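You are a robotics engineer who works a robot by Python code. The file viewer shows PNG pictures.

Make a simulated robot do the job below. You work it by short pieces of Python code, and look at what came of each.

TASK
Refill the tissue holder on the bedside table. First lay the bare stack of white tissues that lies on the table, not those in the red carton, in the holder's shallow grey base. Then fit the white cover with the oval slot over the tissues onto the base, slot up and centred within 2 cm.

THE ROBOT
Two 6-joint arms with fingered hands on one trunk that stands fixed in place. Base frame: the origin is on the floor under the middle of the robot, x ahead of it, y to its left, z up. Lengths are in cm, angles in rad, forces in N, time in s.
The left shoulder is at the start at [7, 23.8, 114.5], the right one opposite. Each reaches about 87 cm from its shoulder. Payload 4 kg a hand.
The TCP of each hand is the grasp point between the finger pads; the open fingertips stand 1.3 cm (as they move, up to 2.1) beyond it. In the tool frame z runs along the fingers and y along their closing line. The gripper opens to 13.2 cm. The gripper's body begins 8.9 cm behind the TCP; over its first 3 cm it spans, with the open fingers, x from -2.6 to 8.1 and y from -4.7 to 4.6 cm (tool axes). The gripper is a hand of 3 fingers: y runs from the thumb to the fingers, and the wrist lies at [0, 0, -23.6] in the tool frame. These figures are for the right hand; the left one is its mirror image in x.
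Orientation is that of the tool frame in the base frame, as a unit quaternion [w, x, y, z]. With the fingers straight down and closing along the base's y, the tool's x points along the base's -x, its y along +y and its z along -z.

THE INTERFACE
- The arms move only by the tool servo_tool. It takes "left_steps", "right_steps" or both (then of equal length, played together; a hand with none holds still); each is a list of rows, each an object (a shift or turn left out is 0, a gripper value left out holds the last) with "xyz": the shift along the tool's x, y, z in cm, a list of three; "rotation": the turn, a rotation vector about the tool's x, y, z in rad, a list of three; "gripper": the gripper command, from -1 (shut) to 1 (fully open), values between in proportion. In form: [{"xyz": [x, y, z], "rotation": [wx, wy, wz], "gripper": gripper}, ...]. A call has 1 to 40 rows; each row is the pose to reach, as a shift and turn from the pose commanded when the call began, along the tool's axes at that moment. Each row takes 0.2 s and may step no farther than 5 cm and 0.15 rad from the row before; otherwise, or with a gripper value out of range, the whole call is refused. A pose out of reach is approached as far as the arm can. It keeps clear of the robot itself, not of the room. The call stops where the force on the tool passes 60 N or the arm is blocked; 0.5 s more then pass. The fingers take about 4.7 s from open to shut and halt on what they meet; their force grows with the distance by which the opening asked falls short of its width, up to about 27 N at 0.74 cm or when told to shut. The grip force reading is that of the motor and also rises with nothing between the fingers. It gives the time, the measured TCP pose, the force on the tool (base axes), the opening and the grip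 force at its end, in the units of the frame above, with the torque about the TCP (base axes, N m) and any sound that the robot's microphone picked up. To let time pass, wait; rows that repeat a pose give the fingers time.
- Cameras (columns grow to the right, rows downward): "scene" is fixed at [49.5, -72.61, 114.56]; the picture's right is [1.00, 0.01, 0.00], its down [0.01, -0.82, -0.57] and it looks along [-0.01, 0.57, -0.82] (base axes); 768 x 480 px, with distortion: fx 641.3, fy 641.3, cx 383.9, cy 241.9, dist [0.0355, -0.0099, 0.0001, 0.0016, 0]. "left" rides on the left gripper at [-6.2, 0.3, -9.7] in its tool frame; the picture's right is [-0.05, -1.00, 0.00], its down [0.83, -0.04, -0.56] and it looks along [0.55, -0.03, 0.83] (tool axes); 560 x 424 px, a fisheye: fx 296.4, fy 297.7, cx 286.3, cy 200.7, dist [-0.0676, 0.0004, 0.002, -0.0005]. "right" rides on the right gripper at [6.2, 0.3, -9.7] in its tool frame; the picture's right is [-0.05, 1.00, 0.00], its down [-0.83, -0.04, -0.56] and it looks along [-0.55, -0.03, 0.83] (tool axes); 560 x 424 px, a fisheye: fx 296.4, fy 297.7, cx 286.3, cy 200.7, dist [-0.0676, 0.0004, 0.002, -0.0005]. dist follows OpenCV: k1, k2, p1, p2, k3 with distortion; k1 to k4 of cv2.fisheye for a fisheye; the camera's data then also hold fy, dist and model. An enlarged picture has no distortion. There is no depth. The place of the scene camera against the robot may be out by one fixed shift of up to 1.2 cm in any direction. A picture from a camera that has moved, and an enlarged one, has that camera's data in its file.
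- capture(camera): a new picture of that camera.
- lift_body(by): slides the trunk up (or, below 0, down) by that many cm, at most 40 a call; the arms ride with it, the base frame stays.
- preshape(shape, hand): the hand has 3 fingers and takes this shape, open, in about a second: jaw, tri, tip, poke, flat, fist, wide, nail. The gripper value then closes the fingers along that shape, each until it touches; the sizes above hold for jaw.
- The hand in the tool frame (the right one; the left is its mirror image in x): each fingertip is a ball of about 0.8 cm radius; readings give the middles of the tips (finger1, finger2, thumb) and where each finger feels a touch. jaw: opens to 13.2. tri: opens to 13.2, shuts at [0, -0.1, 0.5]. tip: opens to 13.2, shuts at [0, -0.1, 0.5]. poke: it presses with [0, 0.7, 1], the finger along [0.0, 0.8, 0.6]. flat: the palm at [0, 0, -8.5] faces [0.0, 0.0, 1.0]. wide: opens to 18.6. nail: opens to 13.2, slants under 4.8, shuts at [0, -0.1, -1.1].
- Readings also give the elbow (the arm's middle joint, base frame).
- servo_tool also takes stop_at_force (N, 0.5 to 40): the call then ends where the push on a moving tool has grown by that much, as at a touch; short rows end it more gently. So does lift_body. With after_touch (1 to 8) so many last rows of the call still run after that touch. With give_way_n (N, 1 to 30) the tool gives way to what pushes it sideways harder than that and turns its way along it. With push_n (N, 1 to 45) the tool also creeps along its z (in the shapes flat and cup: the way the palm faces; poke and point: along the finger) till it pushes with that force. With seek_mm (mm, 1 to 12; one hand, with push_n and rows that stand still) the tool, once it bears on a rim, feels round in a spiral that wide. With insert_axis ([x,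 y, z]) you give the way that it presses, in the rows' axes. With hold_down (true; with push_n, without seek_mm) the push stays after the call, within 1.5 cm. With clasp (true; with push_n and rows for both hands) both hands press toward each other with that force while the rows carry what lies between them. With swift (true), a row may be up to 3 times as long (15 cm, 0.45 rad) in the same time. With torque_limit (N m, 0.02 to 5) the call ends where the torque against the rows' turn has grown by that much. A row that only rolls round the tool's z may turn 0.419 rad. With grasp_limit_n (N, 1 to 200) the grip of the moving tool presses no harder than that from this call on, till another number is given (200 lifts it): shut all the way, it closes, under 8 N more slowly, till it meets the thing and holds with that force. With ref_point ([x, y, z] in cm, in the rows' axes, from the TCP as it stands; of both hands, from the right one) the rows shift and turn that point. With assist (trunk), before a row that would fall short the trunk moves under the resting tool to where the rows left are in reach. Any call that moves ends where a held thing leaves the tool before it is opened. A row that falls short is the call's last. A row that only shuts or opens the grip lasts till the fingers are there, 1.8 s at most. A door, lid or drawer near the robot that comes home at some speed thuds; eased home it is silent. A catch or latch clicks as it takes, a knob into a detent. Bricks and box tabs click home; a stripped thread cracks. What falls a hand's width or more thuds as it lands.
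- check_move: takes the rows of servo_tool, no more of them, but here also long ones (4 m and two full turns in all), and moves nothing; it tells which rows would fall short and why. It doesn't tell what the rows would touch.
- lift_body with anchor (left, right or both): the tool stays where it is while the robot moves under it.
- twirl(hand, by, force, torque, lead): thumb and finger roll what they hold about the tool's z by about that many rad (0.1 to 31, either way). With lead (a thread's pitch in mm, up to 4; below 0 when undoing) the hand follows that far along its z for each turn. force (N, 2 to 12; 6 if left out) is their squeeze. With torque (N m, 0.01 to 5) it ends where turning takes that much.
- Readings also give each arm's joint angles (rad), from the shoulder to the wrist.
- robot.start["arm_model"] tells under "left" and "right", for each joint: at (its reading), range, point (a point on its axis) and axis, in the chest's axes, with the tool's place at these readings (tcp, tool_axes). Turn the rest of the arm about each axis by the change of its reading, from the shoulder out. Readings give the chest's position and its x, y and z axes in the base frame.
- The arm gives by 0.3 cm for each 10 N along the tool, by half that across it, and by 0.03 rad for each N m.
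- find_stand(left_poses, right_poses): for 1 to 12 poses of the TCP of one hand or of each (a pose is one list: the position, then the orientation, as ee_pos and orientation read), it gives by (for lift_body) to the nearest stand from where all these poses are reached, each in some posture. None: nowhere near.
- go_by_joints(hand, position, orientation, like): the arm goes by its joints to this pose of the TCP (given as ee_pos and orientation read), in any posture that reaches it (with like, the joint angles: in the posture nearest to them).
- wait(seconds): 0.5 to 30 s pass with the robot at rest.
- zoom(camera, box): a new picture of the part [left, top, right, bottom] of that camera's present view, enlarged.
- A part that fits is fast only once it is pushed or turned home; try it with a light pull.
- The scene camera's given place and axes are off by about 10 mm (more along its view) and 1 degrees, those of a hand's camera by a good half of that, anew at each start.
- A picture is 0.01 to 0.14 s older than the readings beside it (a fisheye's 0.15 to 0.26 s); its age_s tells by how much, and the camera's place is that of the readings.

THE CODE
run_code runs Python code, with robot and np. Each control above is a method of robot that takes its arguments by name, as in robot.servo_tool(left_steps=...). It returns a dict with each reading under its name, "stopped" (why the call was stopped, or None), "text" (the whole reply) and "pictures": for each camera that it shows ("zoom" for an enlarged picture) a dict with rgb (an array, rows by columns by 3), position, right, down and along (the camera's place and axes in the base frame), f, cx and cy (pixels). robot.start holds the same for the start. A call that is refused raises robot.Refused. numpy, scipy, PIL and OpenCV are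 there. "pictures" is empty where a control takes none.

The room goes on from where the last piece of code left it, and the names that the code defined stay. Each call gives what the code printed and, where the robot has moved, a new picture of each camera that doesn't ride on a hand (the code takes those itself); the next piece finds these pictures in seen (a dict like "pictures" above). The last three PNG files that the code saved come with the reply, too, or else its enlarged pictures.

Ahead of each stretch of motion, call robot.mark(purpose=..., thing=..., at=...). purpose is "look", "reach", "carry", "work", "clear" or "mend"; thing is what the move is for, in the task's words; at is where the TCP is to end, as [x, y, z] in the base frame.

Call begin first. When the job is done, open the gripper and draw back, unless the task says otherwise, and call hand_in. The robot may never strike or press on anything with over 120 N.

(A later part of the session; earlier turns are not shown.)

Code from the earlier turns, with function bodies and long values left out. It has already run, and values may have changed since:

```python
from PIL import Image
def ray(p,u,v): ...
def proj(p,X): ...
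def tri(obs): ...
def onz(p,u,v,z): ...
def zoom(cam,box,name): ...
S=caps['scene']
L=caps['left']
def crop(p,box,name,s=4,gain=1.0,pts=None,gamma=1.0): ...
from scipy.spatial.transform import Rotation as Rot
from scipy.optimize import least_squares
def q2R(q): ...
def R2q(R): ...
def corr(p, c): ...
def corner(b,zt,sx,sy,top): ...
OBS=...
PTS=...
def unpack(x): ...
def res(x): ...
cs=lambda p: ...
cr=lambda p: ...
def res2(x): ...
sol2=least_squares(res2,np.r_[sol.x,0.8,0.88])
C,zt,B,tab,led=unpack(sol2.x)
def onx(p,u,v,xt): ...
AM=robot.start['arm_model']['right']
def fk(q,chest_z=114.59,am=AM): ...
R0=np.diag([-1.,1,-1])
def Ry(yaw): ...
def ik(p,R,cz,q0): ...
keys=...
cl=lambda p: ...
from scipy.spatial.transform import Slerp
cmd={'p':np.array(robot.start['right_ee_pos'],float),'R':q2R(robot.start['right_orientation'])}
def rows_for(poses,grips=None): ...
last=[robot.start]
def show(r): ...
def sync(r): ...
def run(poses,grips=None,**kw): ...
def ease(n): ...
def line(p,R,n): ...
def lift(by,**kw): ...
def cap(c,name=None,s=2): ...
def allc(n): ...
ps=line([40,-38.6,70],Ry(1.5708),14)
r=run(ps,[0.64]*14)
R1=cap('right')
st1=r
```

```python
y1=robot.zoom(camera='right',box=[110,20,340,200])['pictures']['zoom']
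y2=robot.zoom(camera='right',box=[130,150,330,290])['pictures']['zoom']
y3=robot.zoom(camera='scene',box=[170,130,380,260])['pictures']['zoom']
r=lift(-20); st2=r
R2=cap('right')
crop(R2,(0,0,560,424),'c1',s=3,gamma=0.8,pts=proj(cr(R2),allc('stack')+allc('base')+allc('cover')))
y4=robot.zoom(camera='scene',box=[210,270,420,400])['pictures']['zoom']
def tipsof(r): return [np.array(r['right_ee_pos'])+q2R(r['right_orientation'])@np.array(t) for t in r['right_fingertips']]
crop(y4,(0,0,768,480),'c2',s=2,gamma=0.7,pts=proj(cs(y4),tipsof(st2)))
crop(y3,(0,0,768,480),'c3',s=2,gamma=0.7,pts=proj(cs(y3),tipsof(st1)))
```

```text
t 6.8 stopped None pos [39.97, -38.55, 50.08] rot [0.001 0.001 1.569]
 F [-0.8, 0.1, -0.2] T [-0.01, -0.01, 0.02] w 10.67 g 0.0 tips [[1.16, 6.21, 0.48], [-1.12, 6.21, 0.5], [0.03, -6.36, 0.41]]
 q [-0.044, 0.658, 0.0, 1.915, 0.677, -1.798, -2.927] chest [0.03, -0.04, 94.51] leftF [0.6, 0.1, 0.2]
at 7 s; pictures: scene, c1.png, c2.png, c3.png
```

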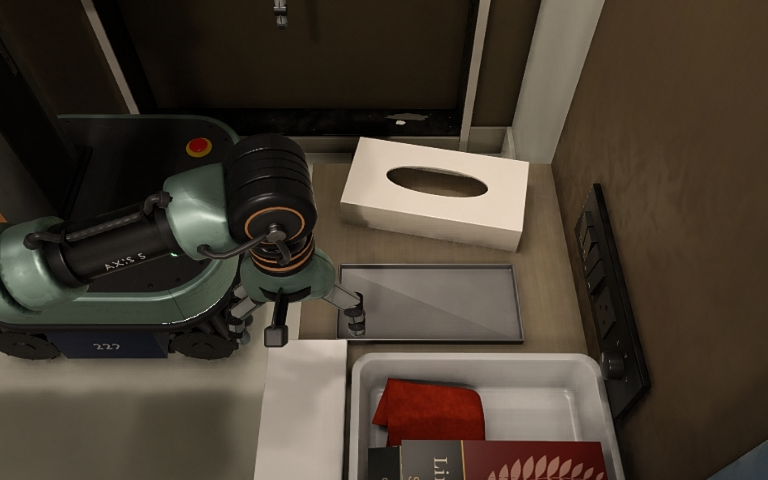

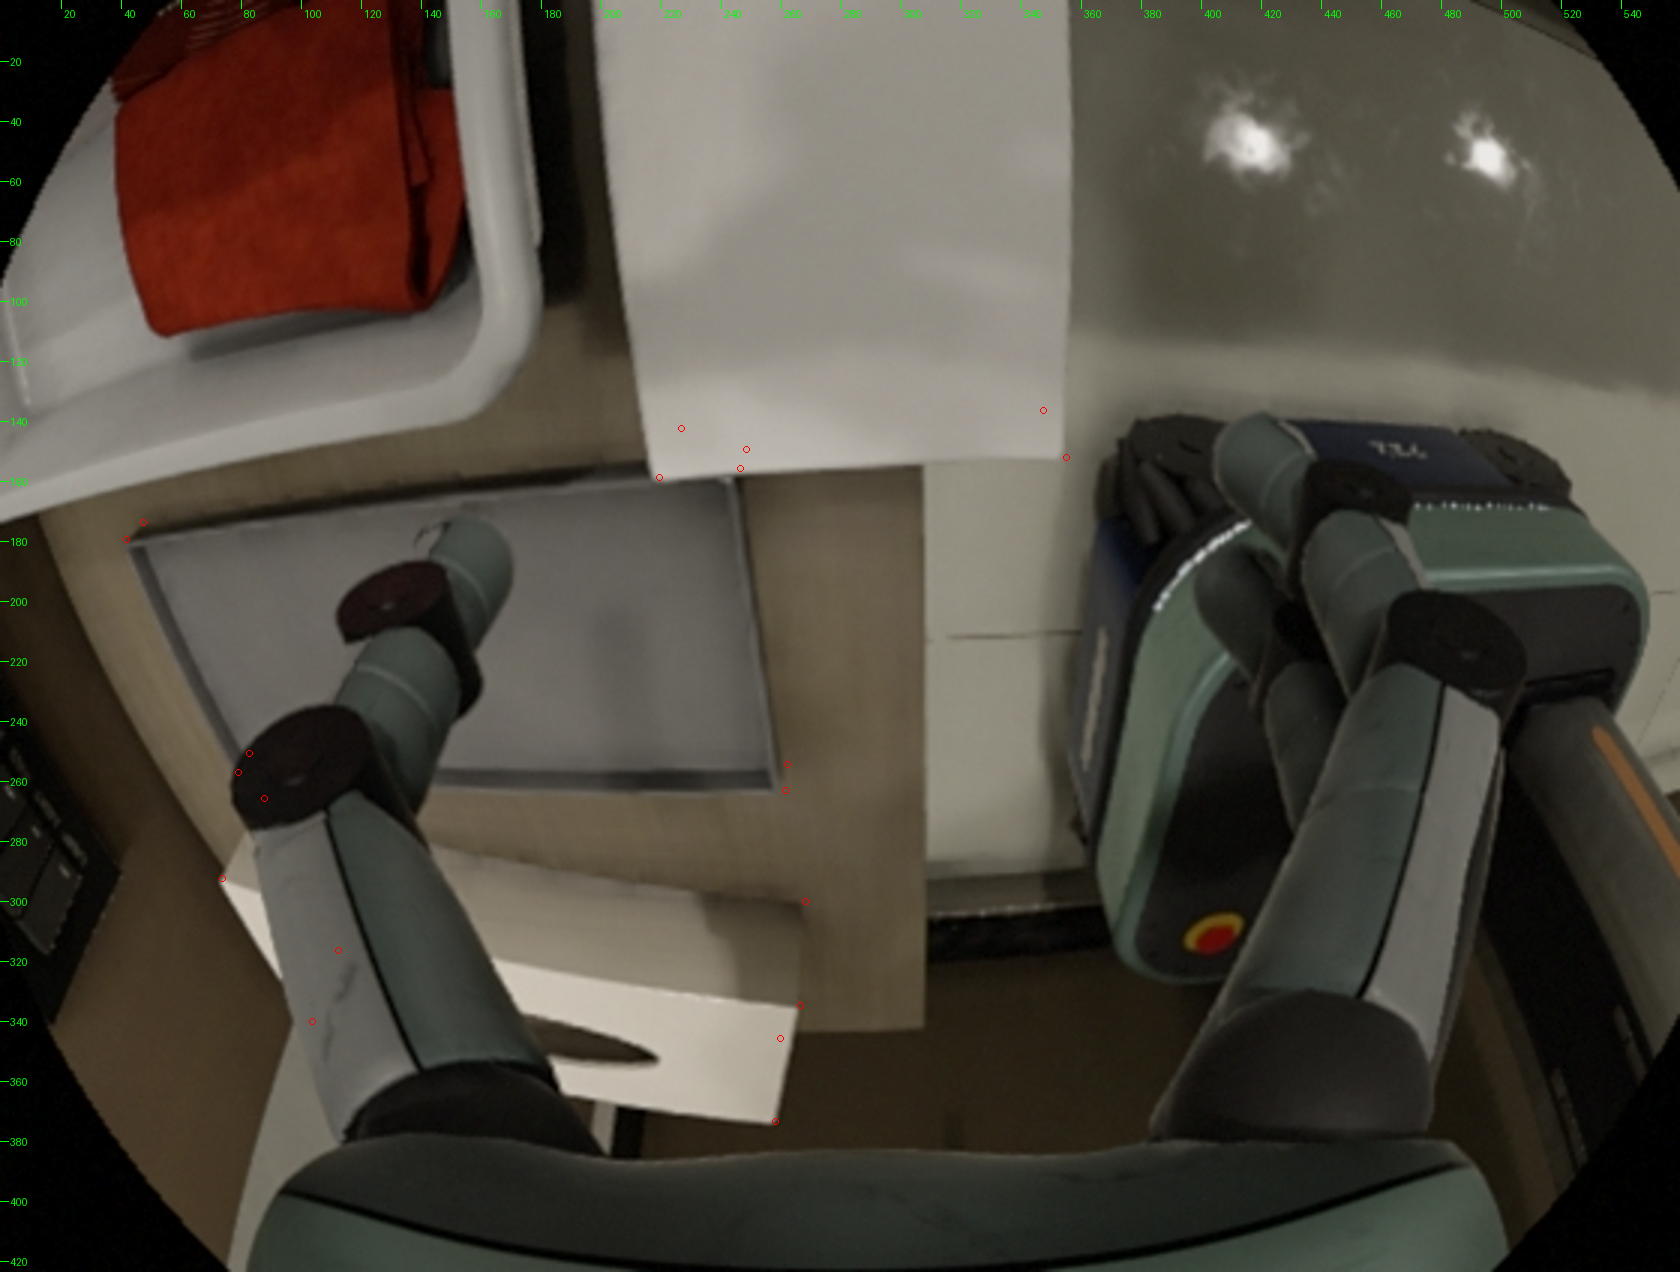

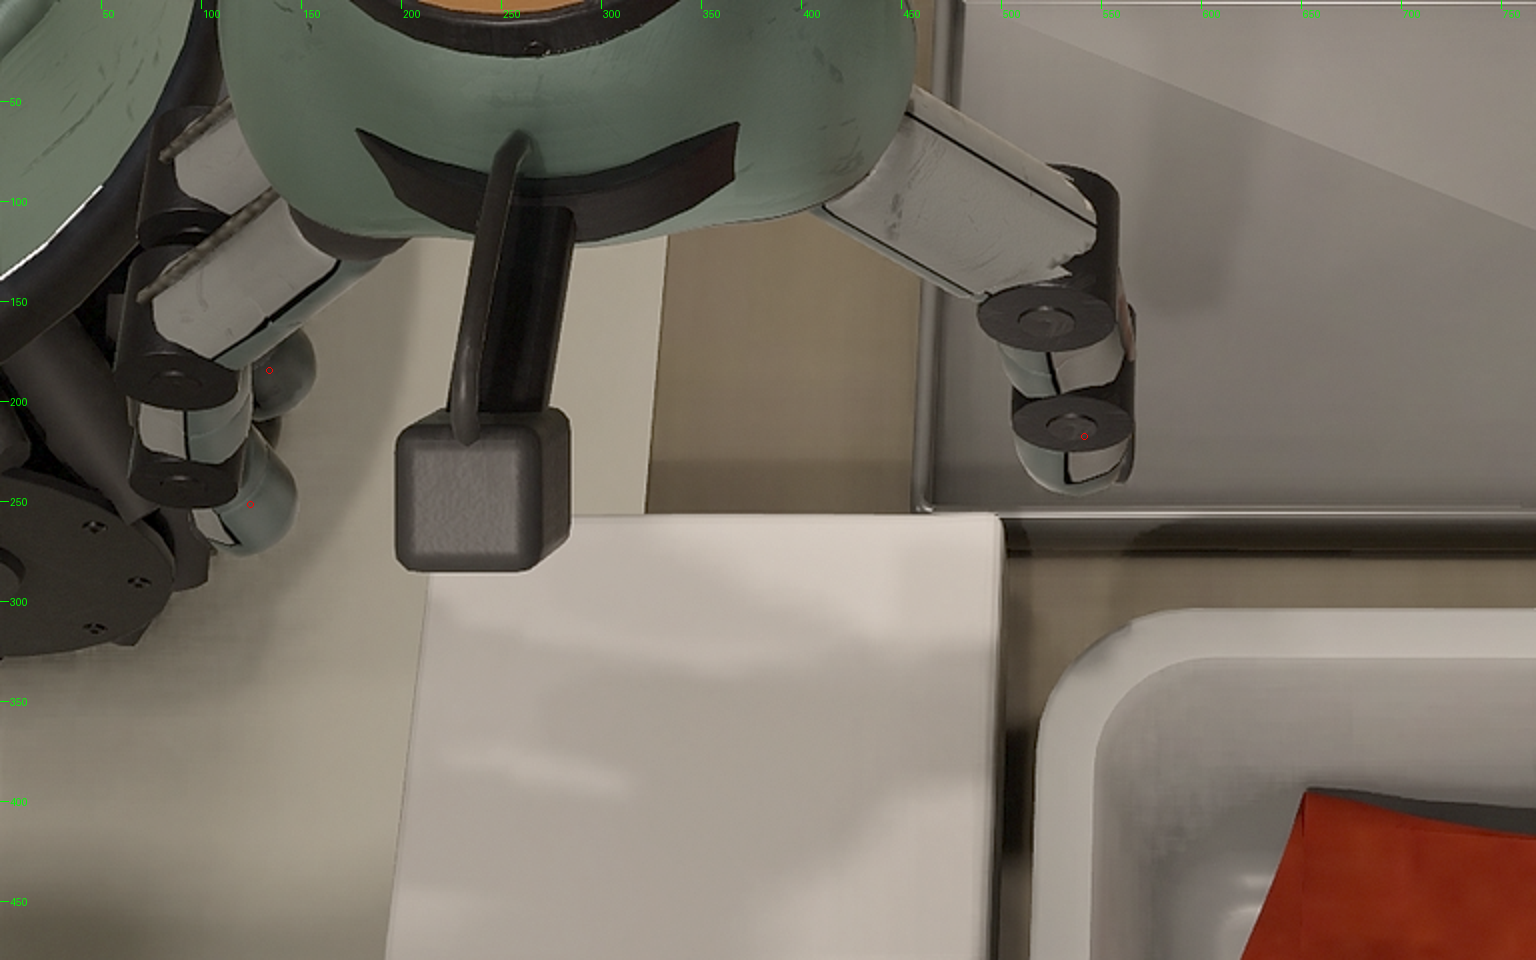

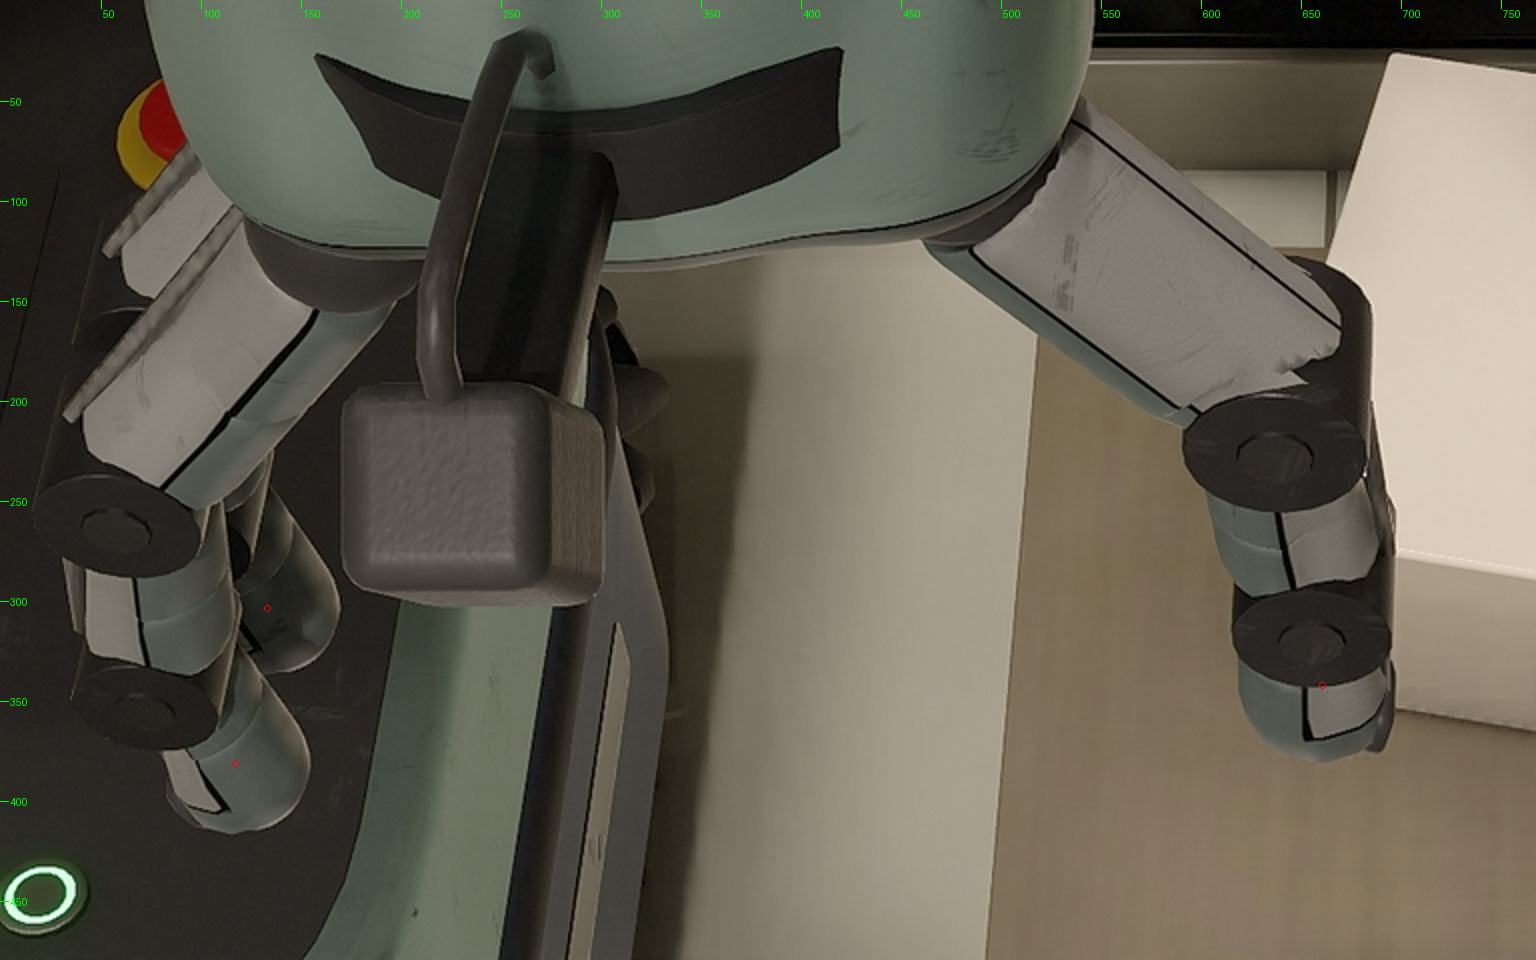

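```python
def px(X,Y,s=3): return (X/s-0.5,Y/s-0.5)
OBS+= [('r',R2,'stack',1,1,1,*px(653,481)),('r',R2,'stack',-1,1,1,*px(1063,457)),('r',R2,'base',1,-1,1,*px(129,545)),('r',R2,'base',-1,1,1,*px(780,793)),
('r',R2,'cover',-1,-1,0,*px(803,903)),('r',R2,'cover',-1,-1,1,*px(798,1009)),('r',R2,'cover',-1,1,1,*px(775,1125)),('r',R2,'cover',1,-1,1,*px(220,881)),
('r',R1,'stack',1,1,1,*px(750,280)),('r',R1,'stack',-1,1,1,*px(967,267)),('r',R1,'base',1,-1,1,*px(356,350)),('r',R1,'base',-1,1,1,*px(808,502)),
('r',R1,'cover',-1,-1,0,*px(820,614)),('r',R1,'cover',-1,-1,1,*px(816,669)),('r',R1,'cover',-1,1,1,*px(792,829))]
PTS[0][1].extend([('r',R2,*px(924,1027)),('r',R1,*px(908,753))]); PTS[1][1].append(('r',R1,*px(1203,537)))
TIPO=[(y4,tipsof(st2),[(122,251.5),(132.5,184),(536,219)]),(y3,tipsof(st1),[(118,381),(134,301),(657,341)])]
def res3(x):
    r=list(res2(x)); C=unpack(x)[0]
    for p,T,uv in TIPO: r+=list(((proj(corr(p,C['s']),T)-np.array(uv))/2.5).ravel())
    return np.array(r)
sol3=least_squares(res3,sol2.x); C,zt,B,tab,led=unpack(sol3.x)
print(sol3.cost,C,zt,B,tab,led,sep='\n')
print(np.sqrt(np.diag(np.linalg.inv(sol3.jac.T@sol3.jac)))[18:37])
for z in [45,45.3,45.6]:
    print(z)
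    print(np.array([onz(cr(R2),*px(*a),z)[:2] for a in [(525,100),(541,290),(532,345),(505,388),(460,418),(300,450)]]).T)
    print(np.array([onz(cs(y4),*px(*a,2),z)[:2] for a in [(1031,940),(1037,740),(1052,690),(1090,647),(1140,619),(1200,608),(1400,608)]]).T)
```

```text
38.706367739954246
{'s': array([-0.606, -0.443,  1.17 , -0.002,  0.011,  0.007]), 'r': array([ 0.083,  0.3  , -0.941, -0.008,  0.003, -0.001]), 'l': array([-0.026,  0.28 ,  0.377, -0.009, -0.005,  0.002])}
39.62387043232271
{'cover': array([ 56.688, -12.74 ,  -0.2  ,  24.942,  12.535,   4.994]), 'base': array([ 54.989, -29.835,   0.001,  23.791,  11.4  ,   1.182]), 'stack': array([ 40.03 , -45.859,   0.003,   9.496,  19.117,   2.885])}
[38.349 -4.957]
[ 14.642 -11.635  24.974]
[0.103 0.081 0.092 0.003 0.066 0.056 0.048 0.05  0.064 0.003 0.064 0.05
 0.062 0.036 0.029 0.003 0.033 0.051 0.063]
45
[[ 45.596  45.766  46.149  46.92   48.114  52.712]
 [-45.519 -41.693 -40.606 -39.787 -39.274 -39.14 ]]
[[ 45.563  45.561  45.774  46.358  47.144  48.099  51.292]
 [-44.742 -41.469 -40.623 -39.886 -39.401 -39.208 -39.2  ]]
45.3
[[ 45.482  45.649  46.025  46.781  47.952  52.463]
 [-45.509 -41.755 -40.689 -39.885 -39.383 -39.251]]
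[[ 45.578  45.576  45.788  46.369  47.151  48.102  51.282]
 [-44.859 -41.6   -40.758 -40.024 -39.541 -39.349 -39.341]]
45.6
[[ 45.368  45.532  45.901  46.642  47.791  52.215]
 [-45.499 -41.818 -40.772 -39.984 -39.491 -39.362]]
[[ 45.592  45.59   45.801  46.38   47.159  48.105  51.271]
 [-44.976 -41.731 -40.893 -40.162 -39.681 -39.49  -39.482]]
at 7 s; pictures: none, as the robot has not moved
```

```python
r=run(line([40.02,-38.3,49.0],Ry(1.5708),2))
r=lift(-6.9,stop_at_force=6); st3=r
R3=cap('right')
crop(R3,(0,0,560,424),'c1',s=3,gamma=0.8,pts=proj(cr(R3),allc('stack')+allc('base')+tipsof(r)))
y5=robot.zoom(camera='scene',box=[210,280,420,410])['pictures']['zoom']
crop(y5,(0,0,768,480),'c2',s=2,gamma=0.7,pts=proj(cs(y5),tipsof(r)))
L3=cap('left','c3')
```

```text
t 7.6 stopped None pos [39.9, -38.27, 49.11] rot [0.003 0.    1.569]
 F [0.1, -0.2, 0.5] T [0.0, 0.02, -0.03] w 10.67 g 0.1 tips [[1.16, 6.21, 0.48], [-1.12, 6.21, 0.5], [0.03, -6.36, 0.41]]
 q [-0.047, 0.628, 0.0, 1.895, 0.644, -1.785, -2.946] chest [0.04, -0.04, 94.51] leftF [-0.3, -0.3, -0.4]
  {"right joints allow a turn about the tool's z of": [5.934, 0.0]}
t 12.4 stopped None pos [39.88, -38.28, 42.19] rot [0.001 0.001 1.569]
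 F [0.4, 0.2, -0.3] T [0.0, 0.03, -0.02] w 10.67 g 0.1 tips [[1.16, 6.21, 0.48], [-1.12, 6.21, 0.5], [0.03, -6.36, 0.41]]
 q [-0.051, 0.627, 0.0, 1.895, 0.642, -1.782, -2.948] chest [0.02, -0.13, 87.67] leftF [0.9, -0.3, 0.5]
at 12 s; pictures: scene, c1.png, c2.png, c3.png
```

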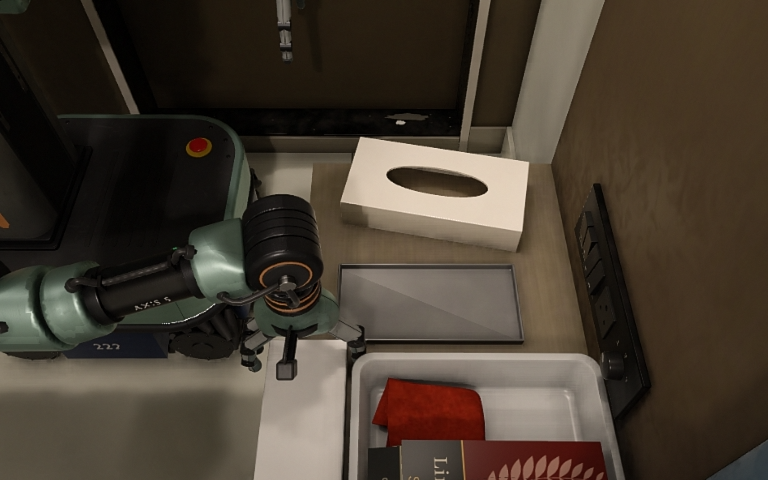

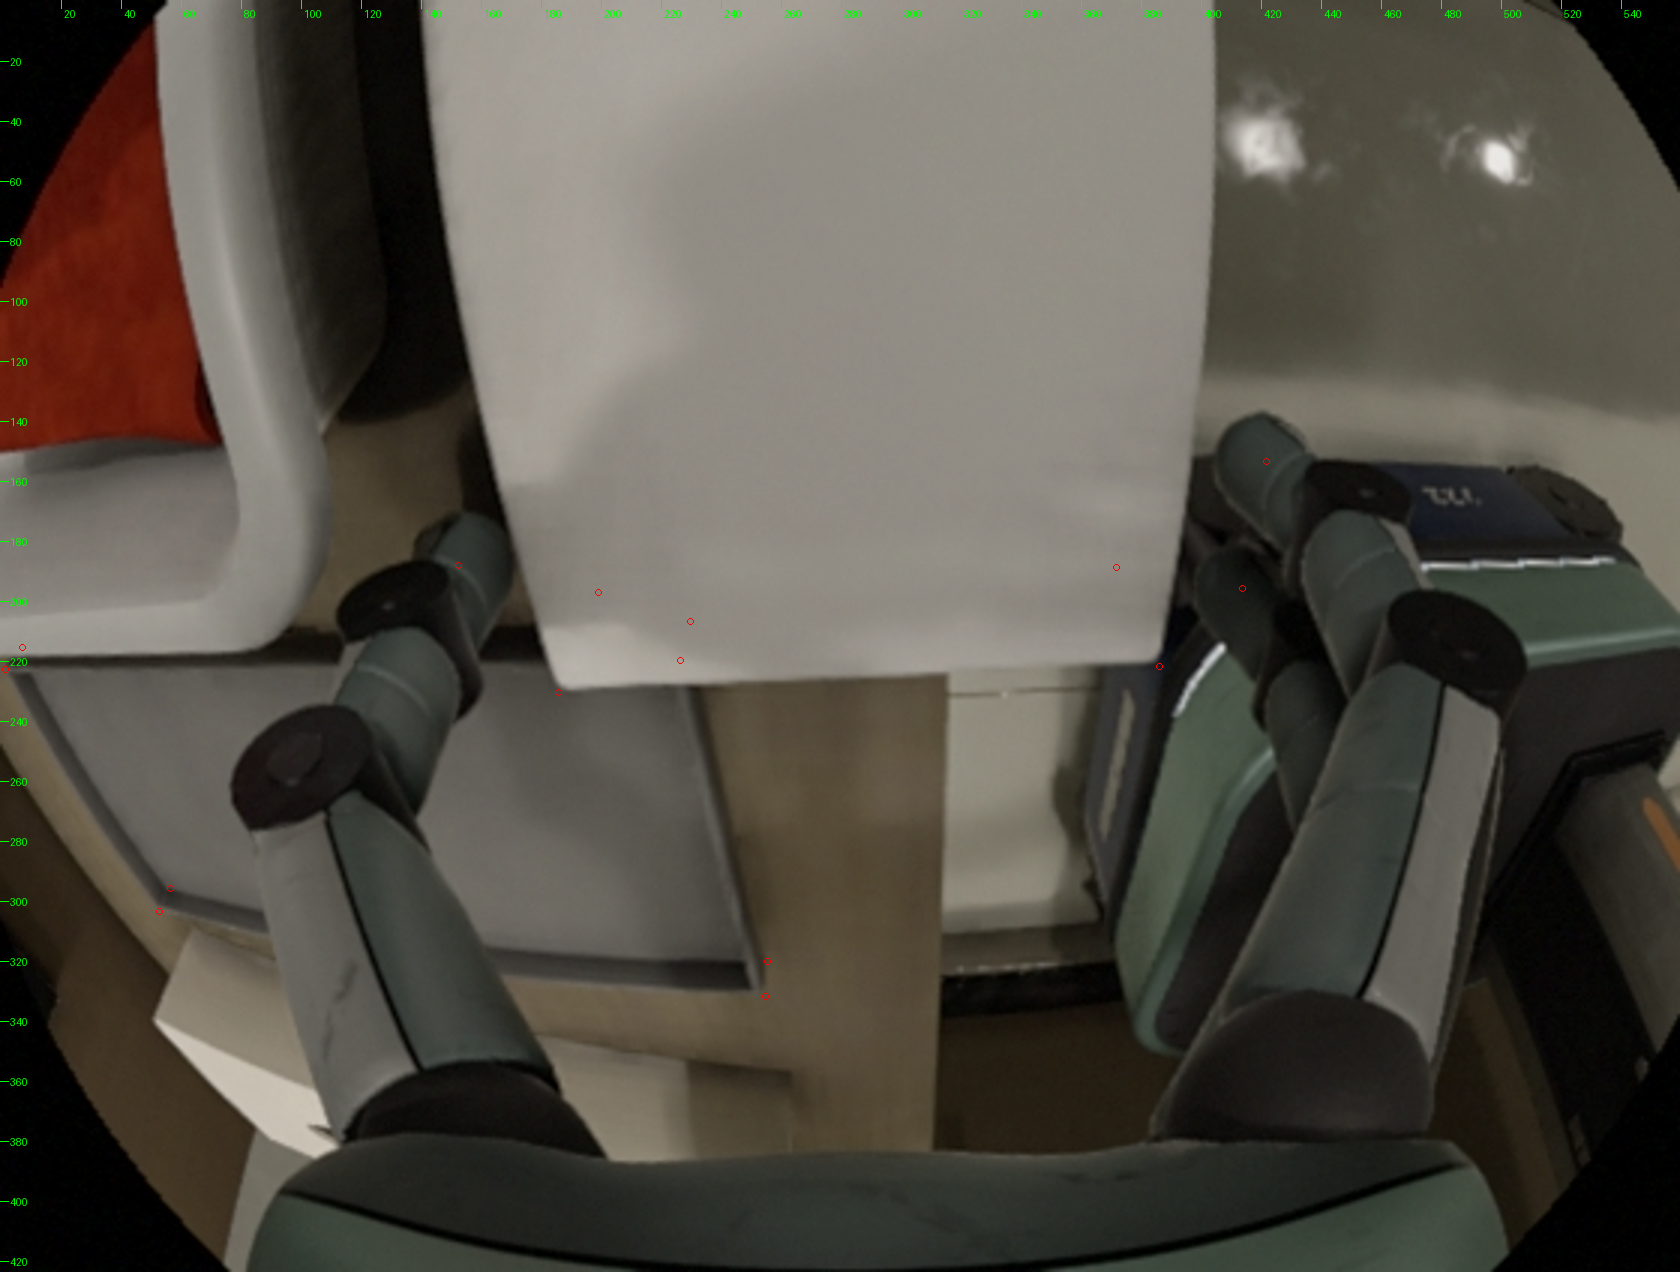

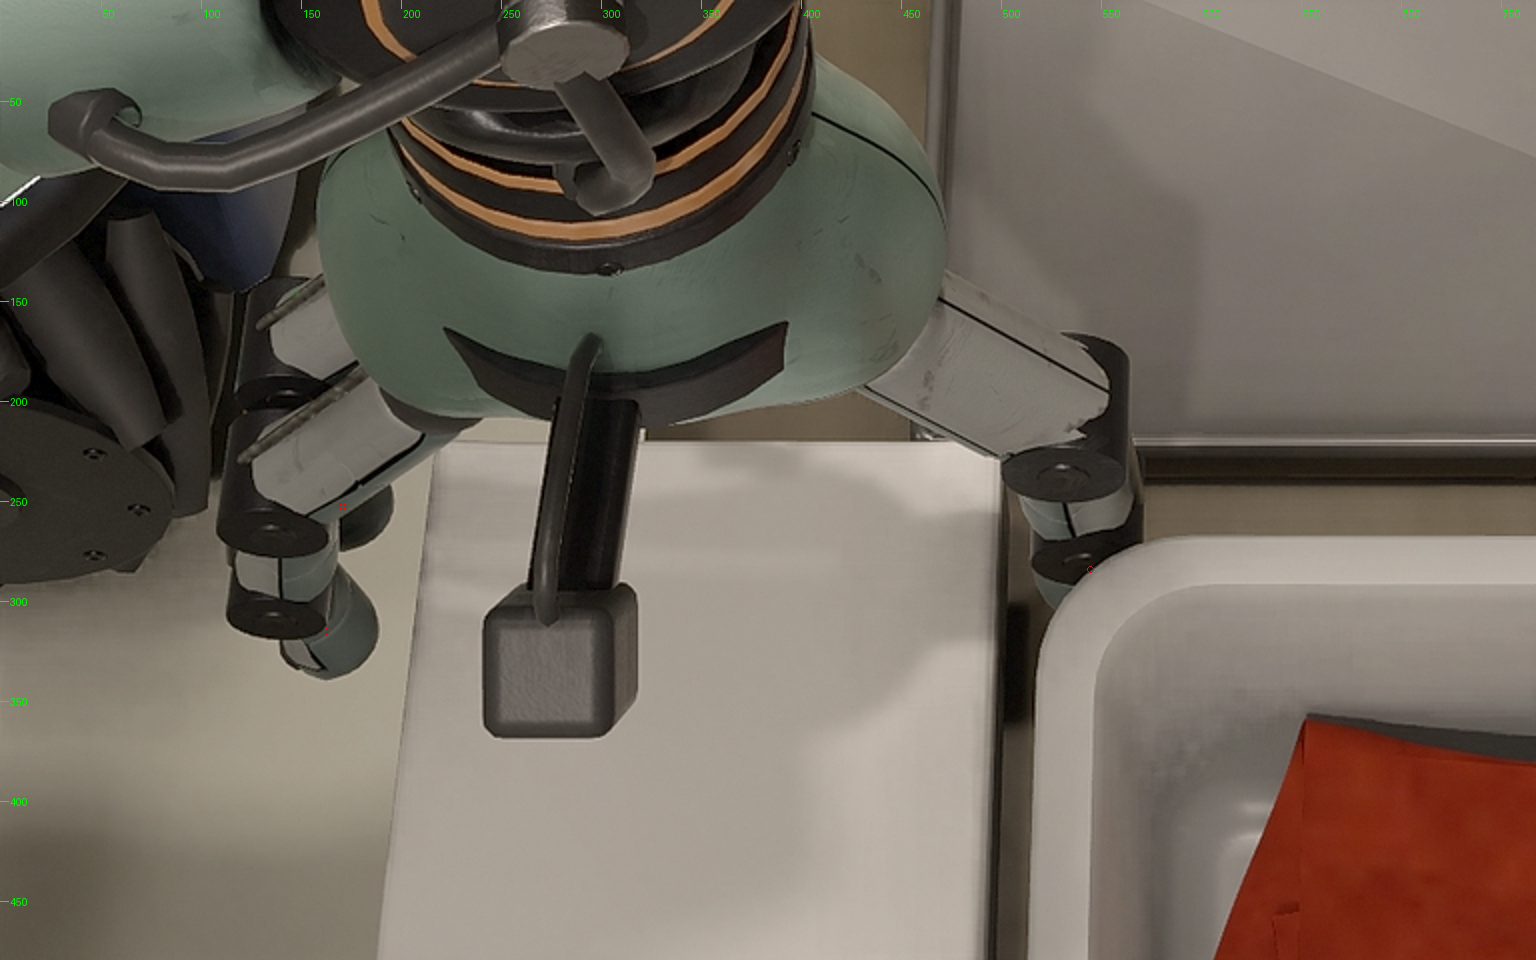

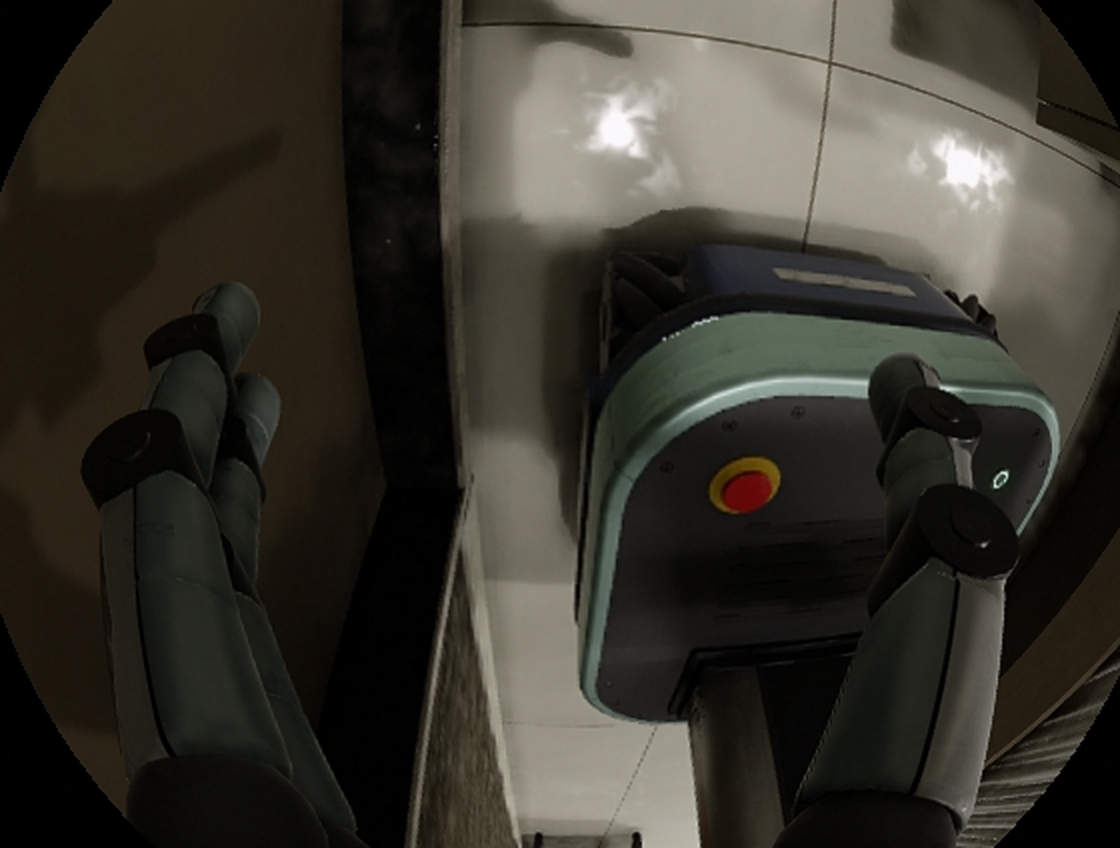

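```python
r=run([(cmd['p'],cmd['R'])],[-1],grasp_limit_n=24); st4=r
print(r['text'])
R4=cap('right')
crop(R4,(0,0,560,424),'c1',s=3,gamma=0.8,pts=proj(cr(R4),allc('stack')+allc('base')+tipsof(r)))
y5=robot.zoom(camera='scene',box=[200,310,450,480])['pictures']['zoom']
crop(y5,(0,0,768,480),'c2',s=2,gamma=0.7,pts=proj(cs(y5),tipsof(r)))
```

```text
t 15.3 stopped None pos [39.9, -38.31, 42.28] rot [-0.001 -0.001  1.568]
 F [0.3, 0.2, 2.4] T [0.03, -0.07, -0.01] w 6.8 g 24.1 tips [[1.18, 4.15, 0.42], [-1.24, 3.8, 0.57], [0.03, -4.69, 0.46]]
 q [-0.049, 0.627, 0.0, 1.897, 0.644, -1.784, -2.946] chest [0.0, -0.1, 87.67] leftF [-0.5, -0.2, 0.8]
  {'left_mean force': [-0.13, 0.11, -0.01], 'right_mean force': [-0.02, 0.13, 0.68], "right joints allow a turn about the tool's z of": [5.934, 0.0]}
time_s: 15.3
left_ee_pos: [32.95, 23.67, 42.73]
left_orientation: [0.0, 0.001, 1.0, 0.0]
left_wrist_force: [-0.5, -0.2, 0.8]
left_mean force: [-0.13, 0.11, -0.01]
left_ft_torque: [0.0, -0.01, 0.02]
left_width: 13.18
left_gripper_force: 0.0
left_shape: jaw
left_fingertips: [[-1.27, 7.42, 0.52], [1.23, 7.4, 0.47], [-0.03, -7.46, 0.36]]
left_joint angles: [-0.218, -0.002, 0.0, 2.229, -0.002, -2.009, 1.569]
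left_elbow: [2.91, 23.52, 55.5]
right_ee_pos: [39.9, -38.31, 42.28]
right_orientation: [0.001, -0.706, 0.708, 0.0]
right_wrist_force: [0.3, 0.2, 2.4]
right_mean force: [-0.02, 0.13, 0.68]
right_ft_torque: [0.03, -0.07, -0.01]
right_width: 6.8
right_gripper_force: 24.1
right_shape: jaw
right_fingertips: [[1.18, 4.15, 0.42], [-1.24, 3.8, 0.57], [0.03, -4.69, 0.46]]
right_joint angles: [-0.049, 0.627, 0.0, 1.897, 0.644, -1.784, -2.946]
right_elbow: [8.72, -42.39, 61.53]
right joints allow a turn about the tool's z of: [5.934, 0.0]
trunk travel left (down, up): [-32.2, 61.8]
chest position: [0.0, -0.1, 87.67]
chest axes: [[1.0, 0.0001, -0.0011], [-0.0001, 1.0, 0.0003], [0.0011, -0.0003, 1.0]]
at 15 s; pictures: scene, c1.png, c2.png
```

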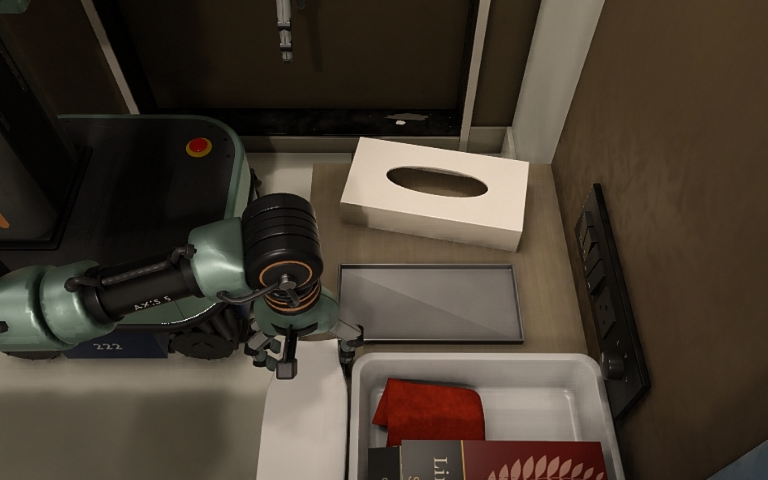

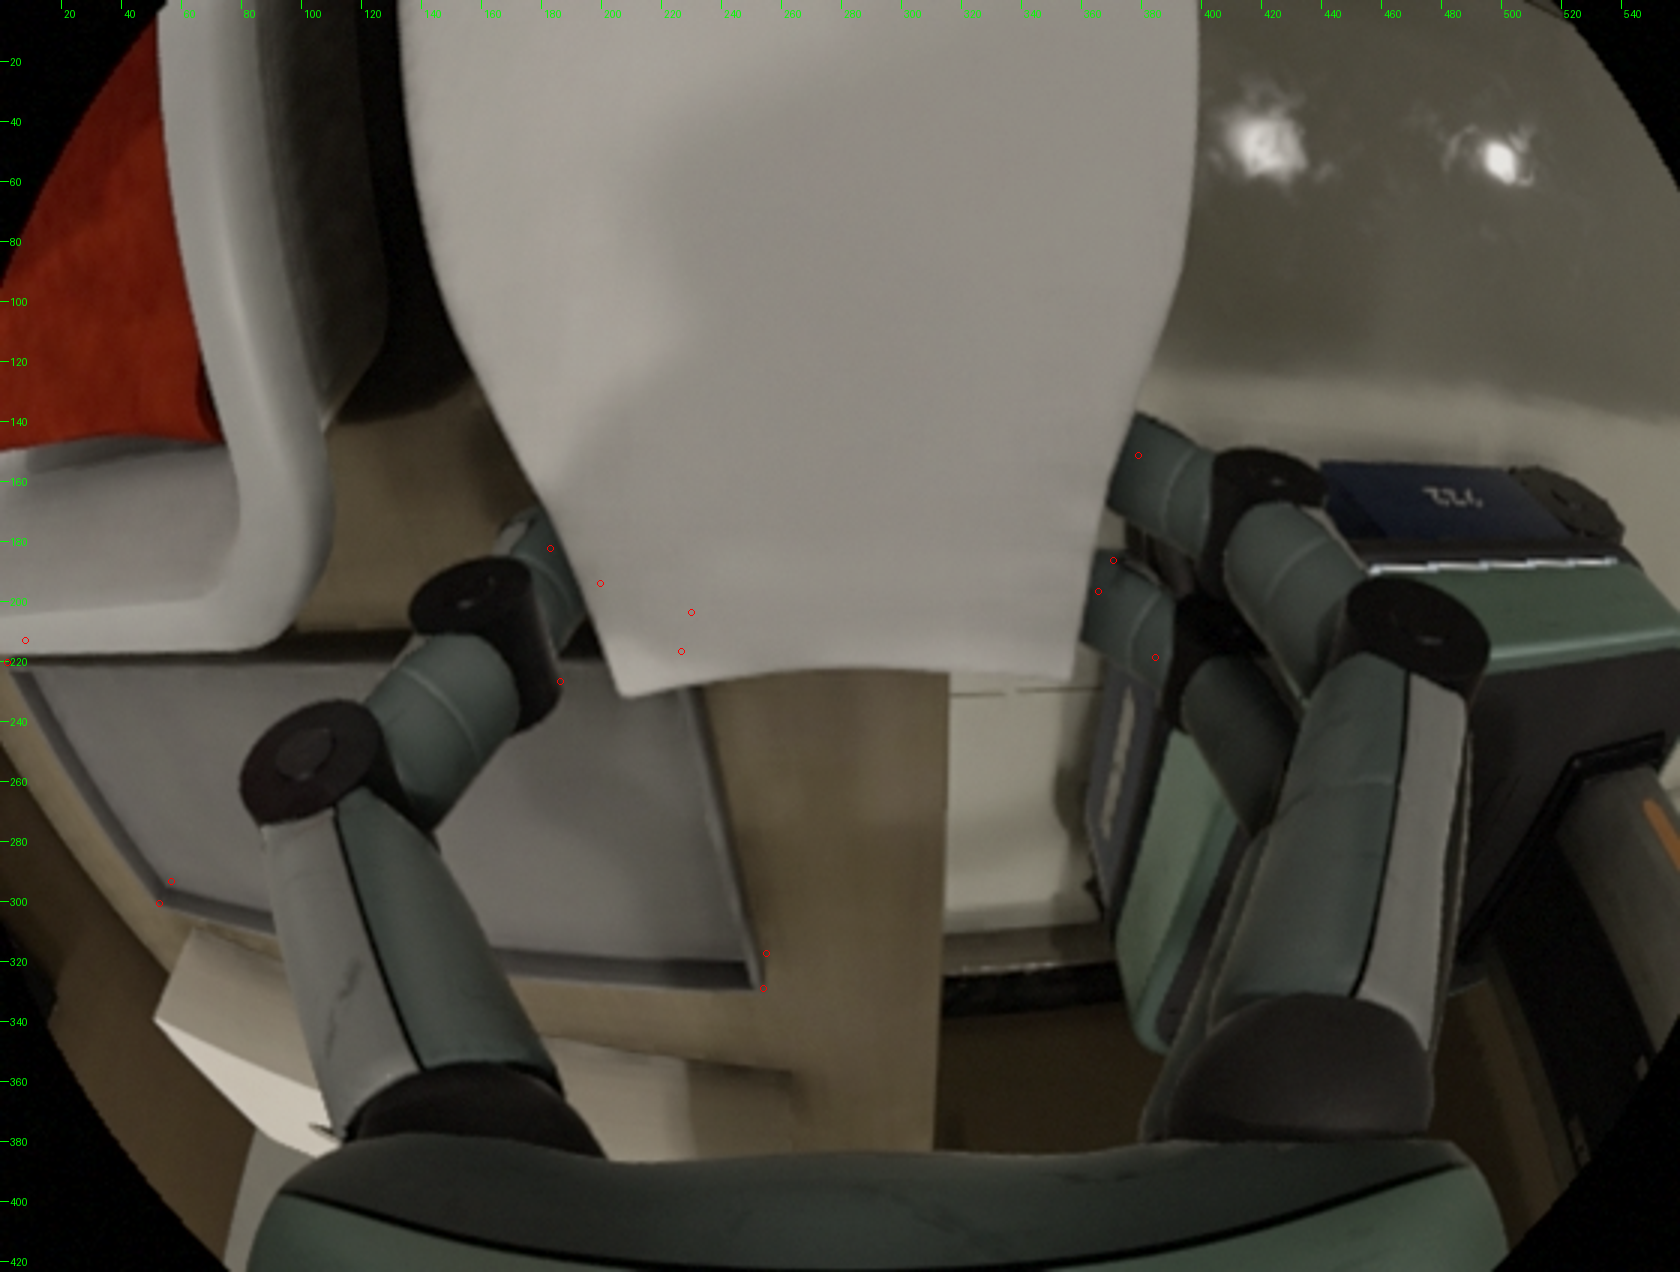

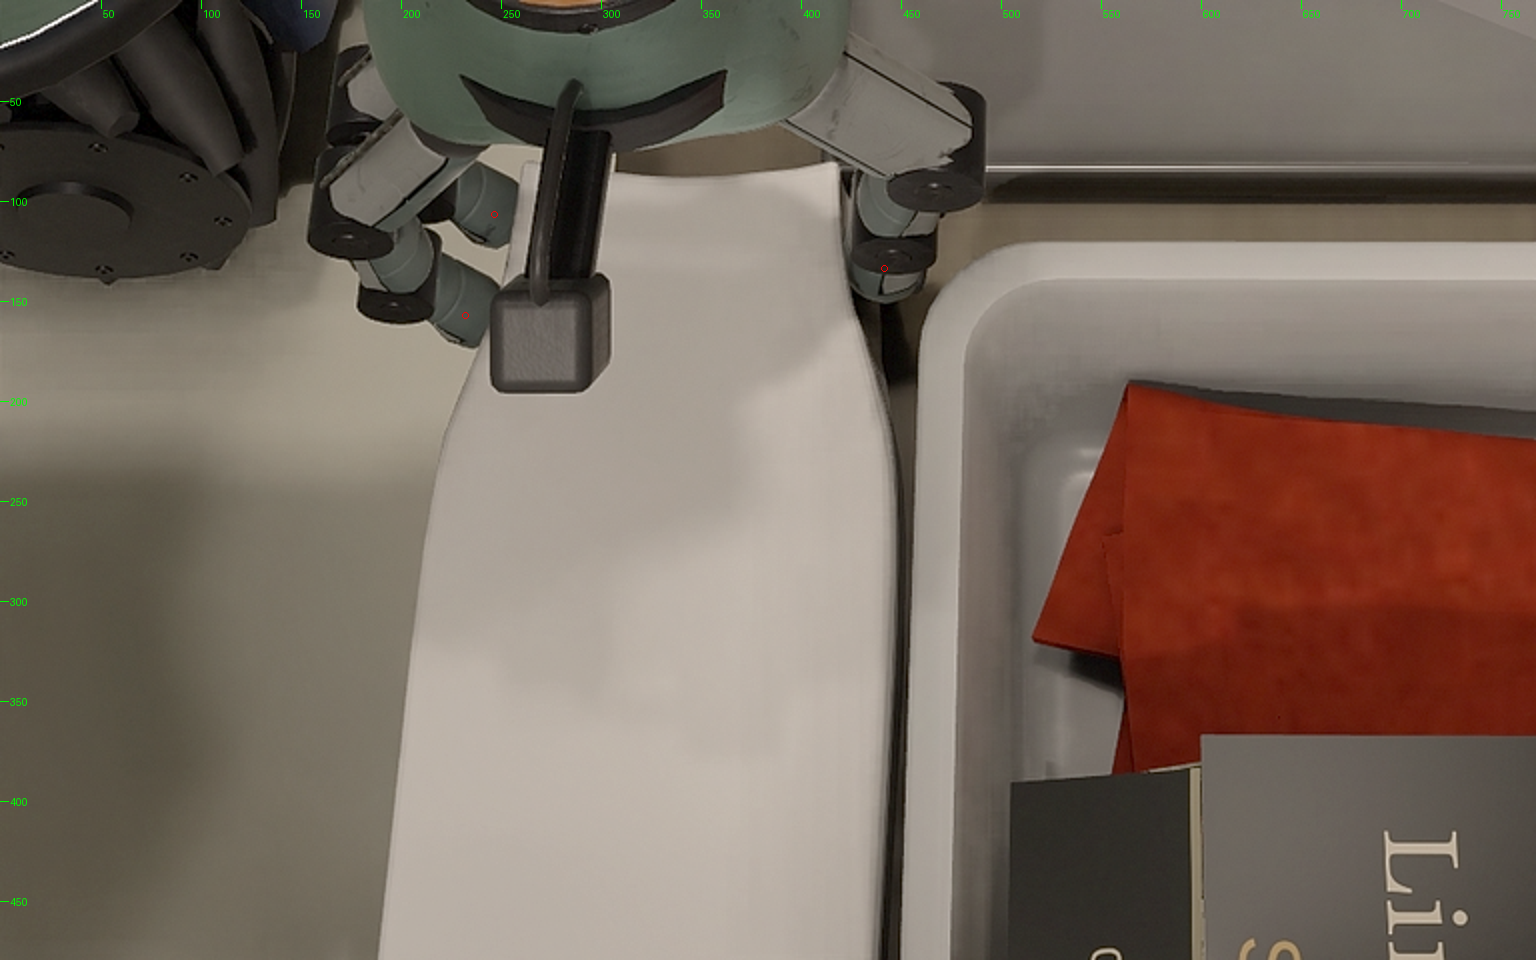

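```python
robot.mark(purpose='carry',thing='stack of white tissues',at=[62.5,-29.8,42.5])
r=lift(4.5); st5=r
R5=cap('right','c1')
y5=robot.zoom(camera='scene',box=[170,270,480,480])['pictures']['zoom']
crop(y5,(0,0,768,480),'c2',s=2,gamma=0.7,pts=proj(cs(y5),tipsof(r)))
L5=cap('left','c3')
```

```text
t 16.6 stopped the held thing left the tool; the commanded pose is now the measured one pos [39.99, -38.4, 46.62] rot [ 0.001 -0.001  1.569]
 F [0.5, 0.4, -0.6] T [0.0, 0.01, -0.01] w 2.15 g 0.1 tips [[1.21, 1.7, 0.5], [-1.19, 1.73, 0.54], [-0.03, -2.03, 0.32]]
 q [-0.047, 0.625, 0.0, 1.892, 0.642, -1.784, -2.95] chest [0.14, -0.07, 92.16] leftF [-1.0, 0.0, 0.4]
at 17 s; pictures: scene, c1.png, c2.png, c3.png
```

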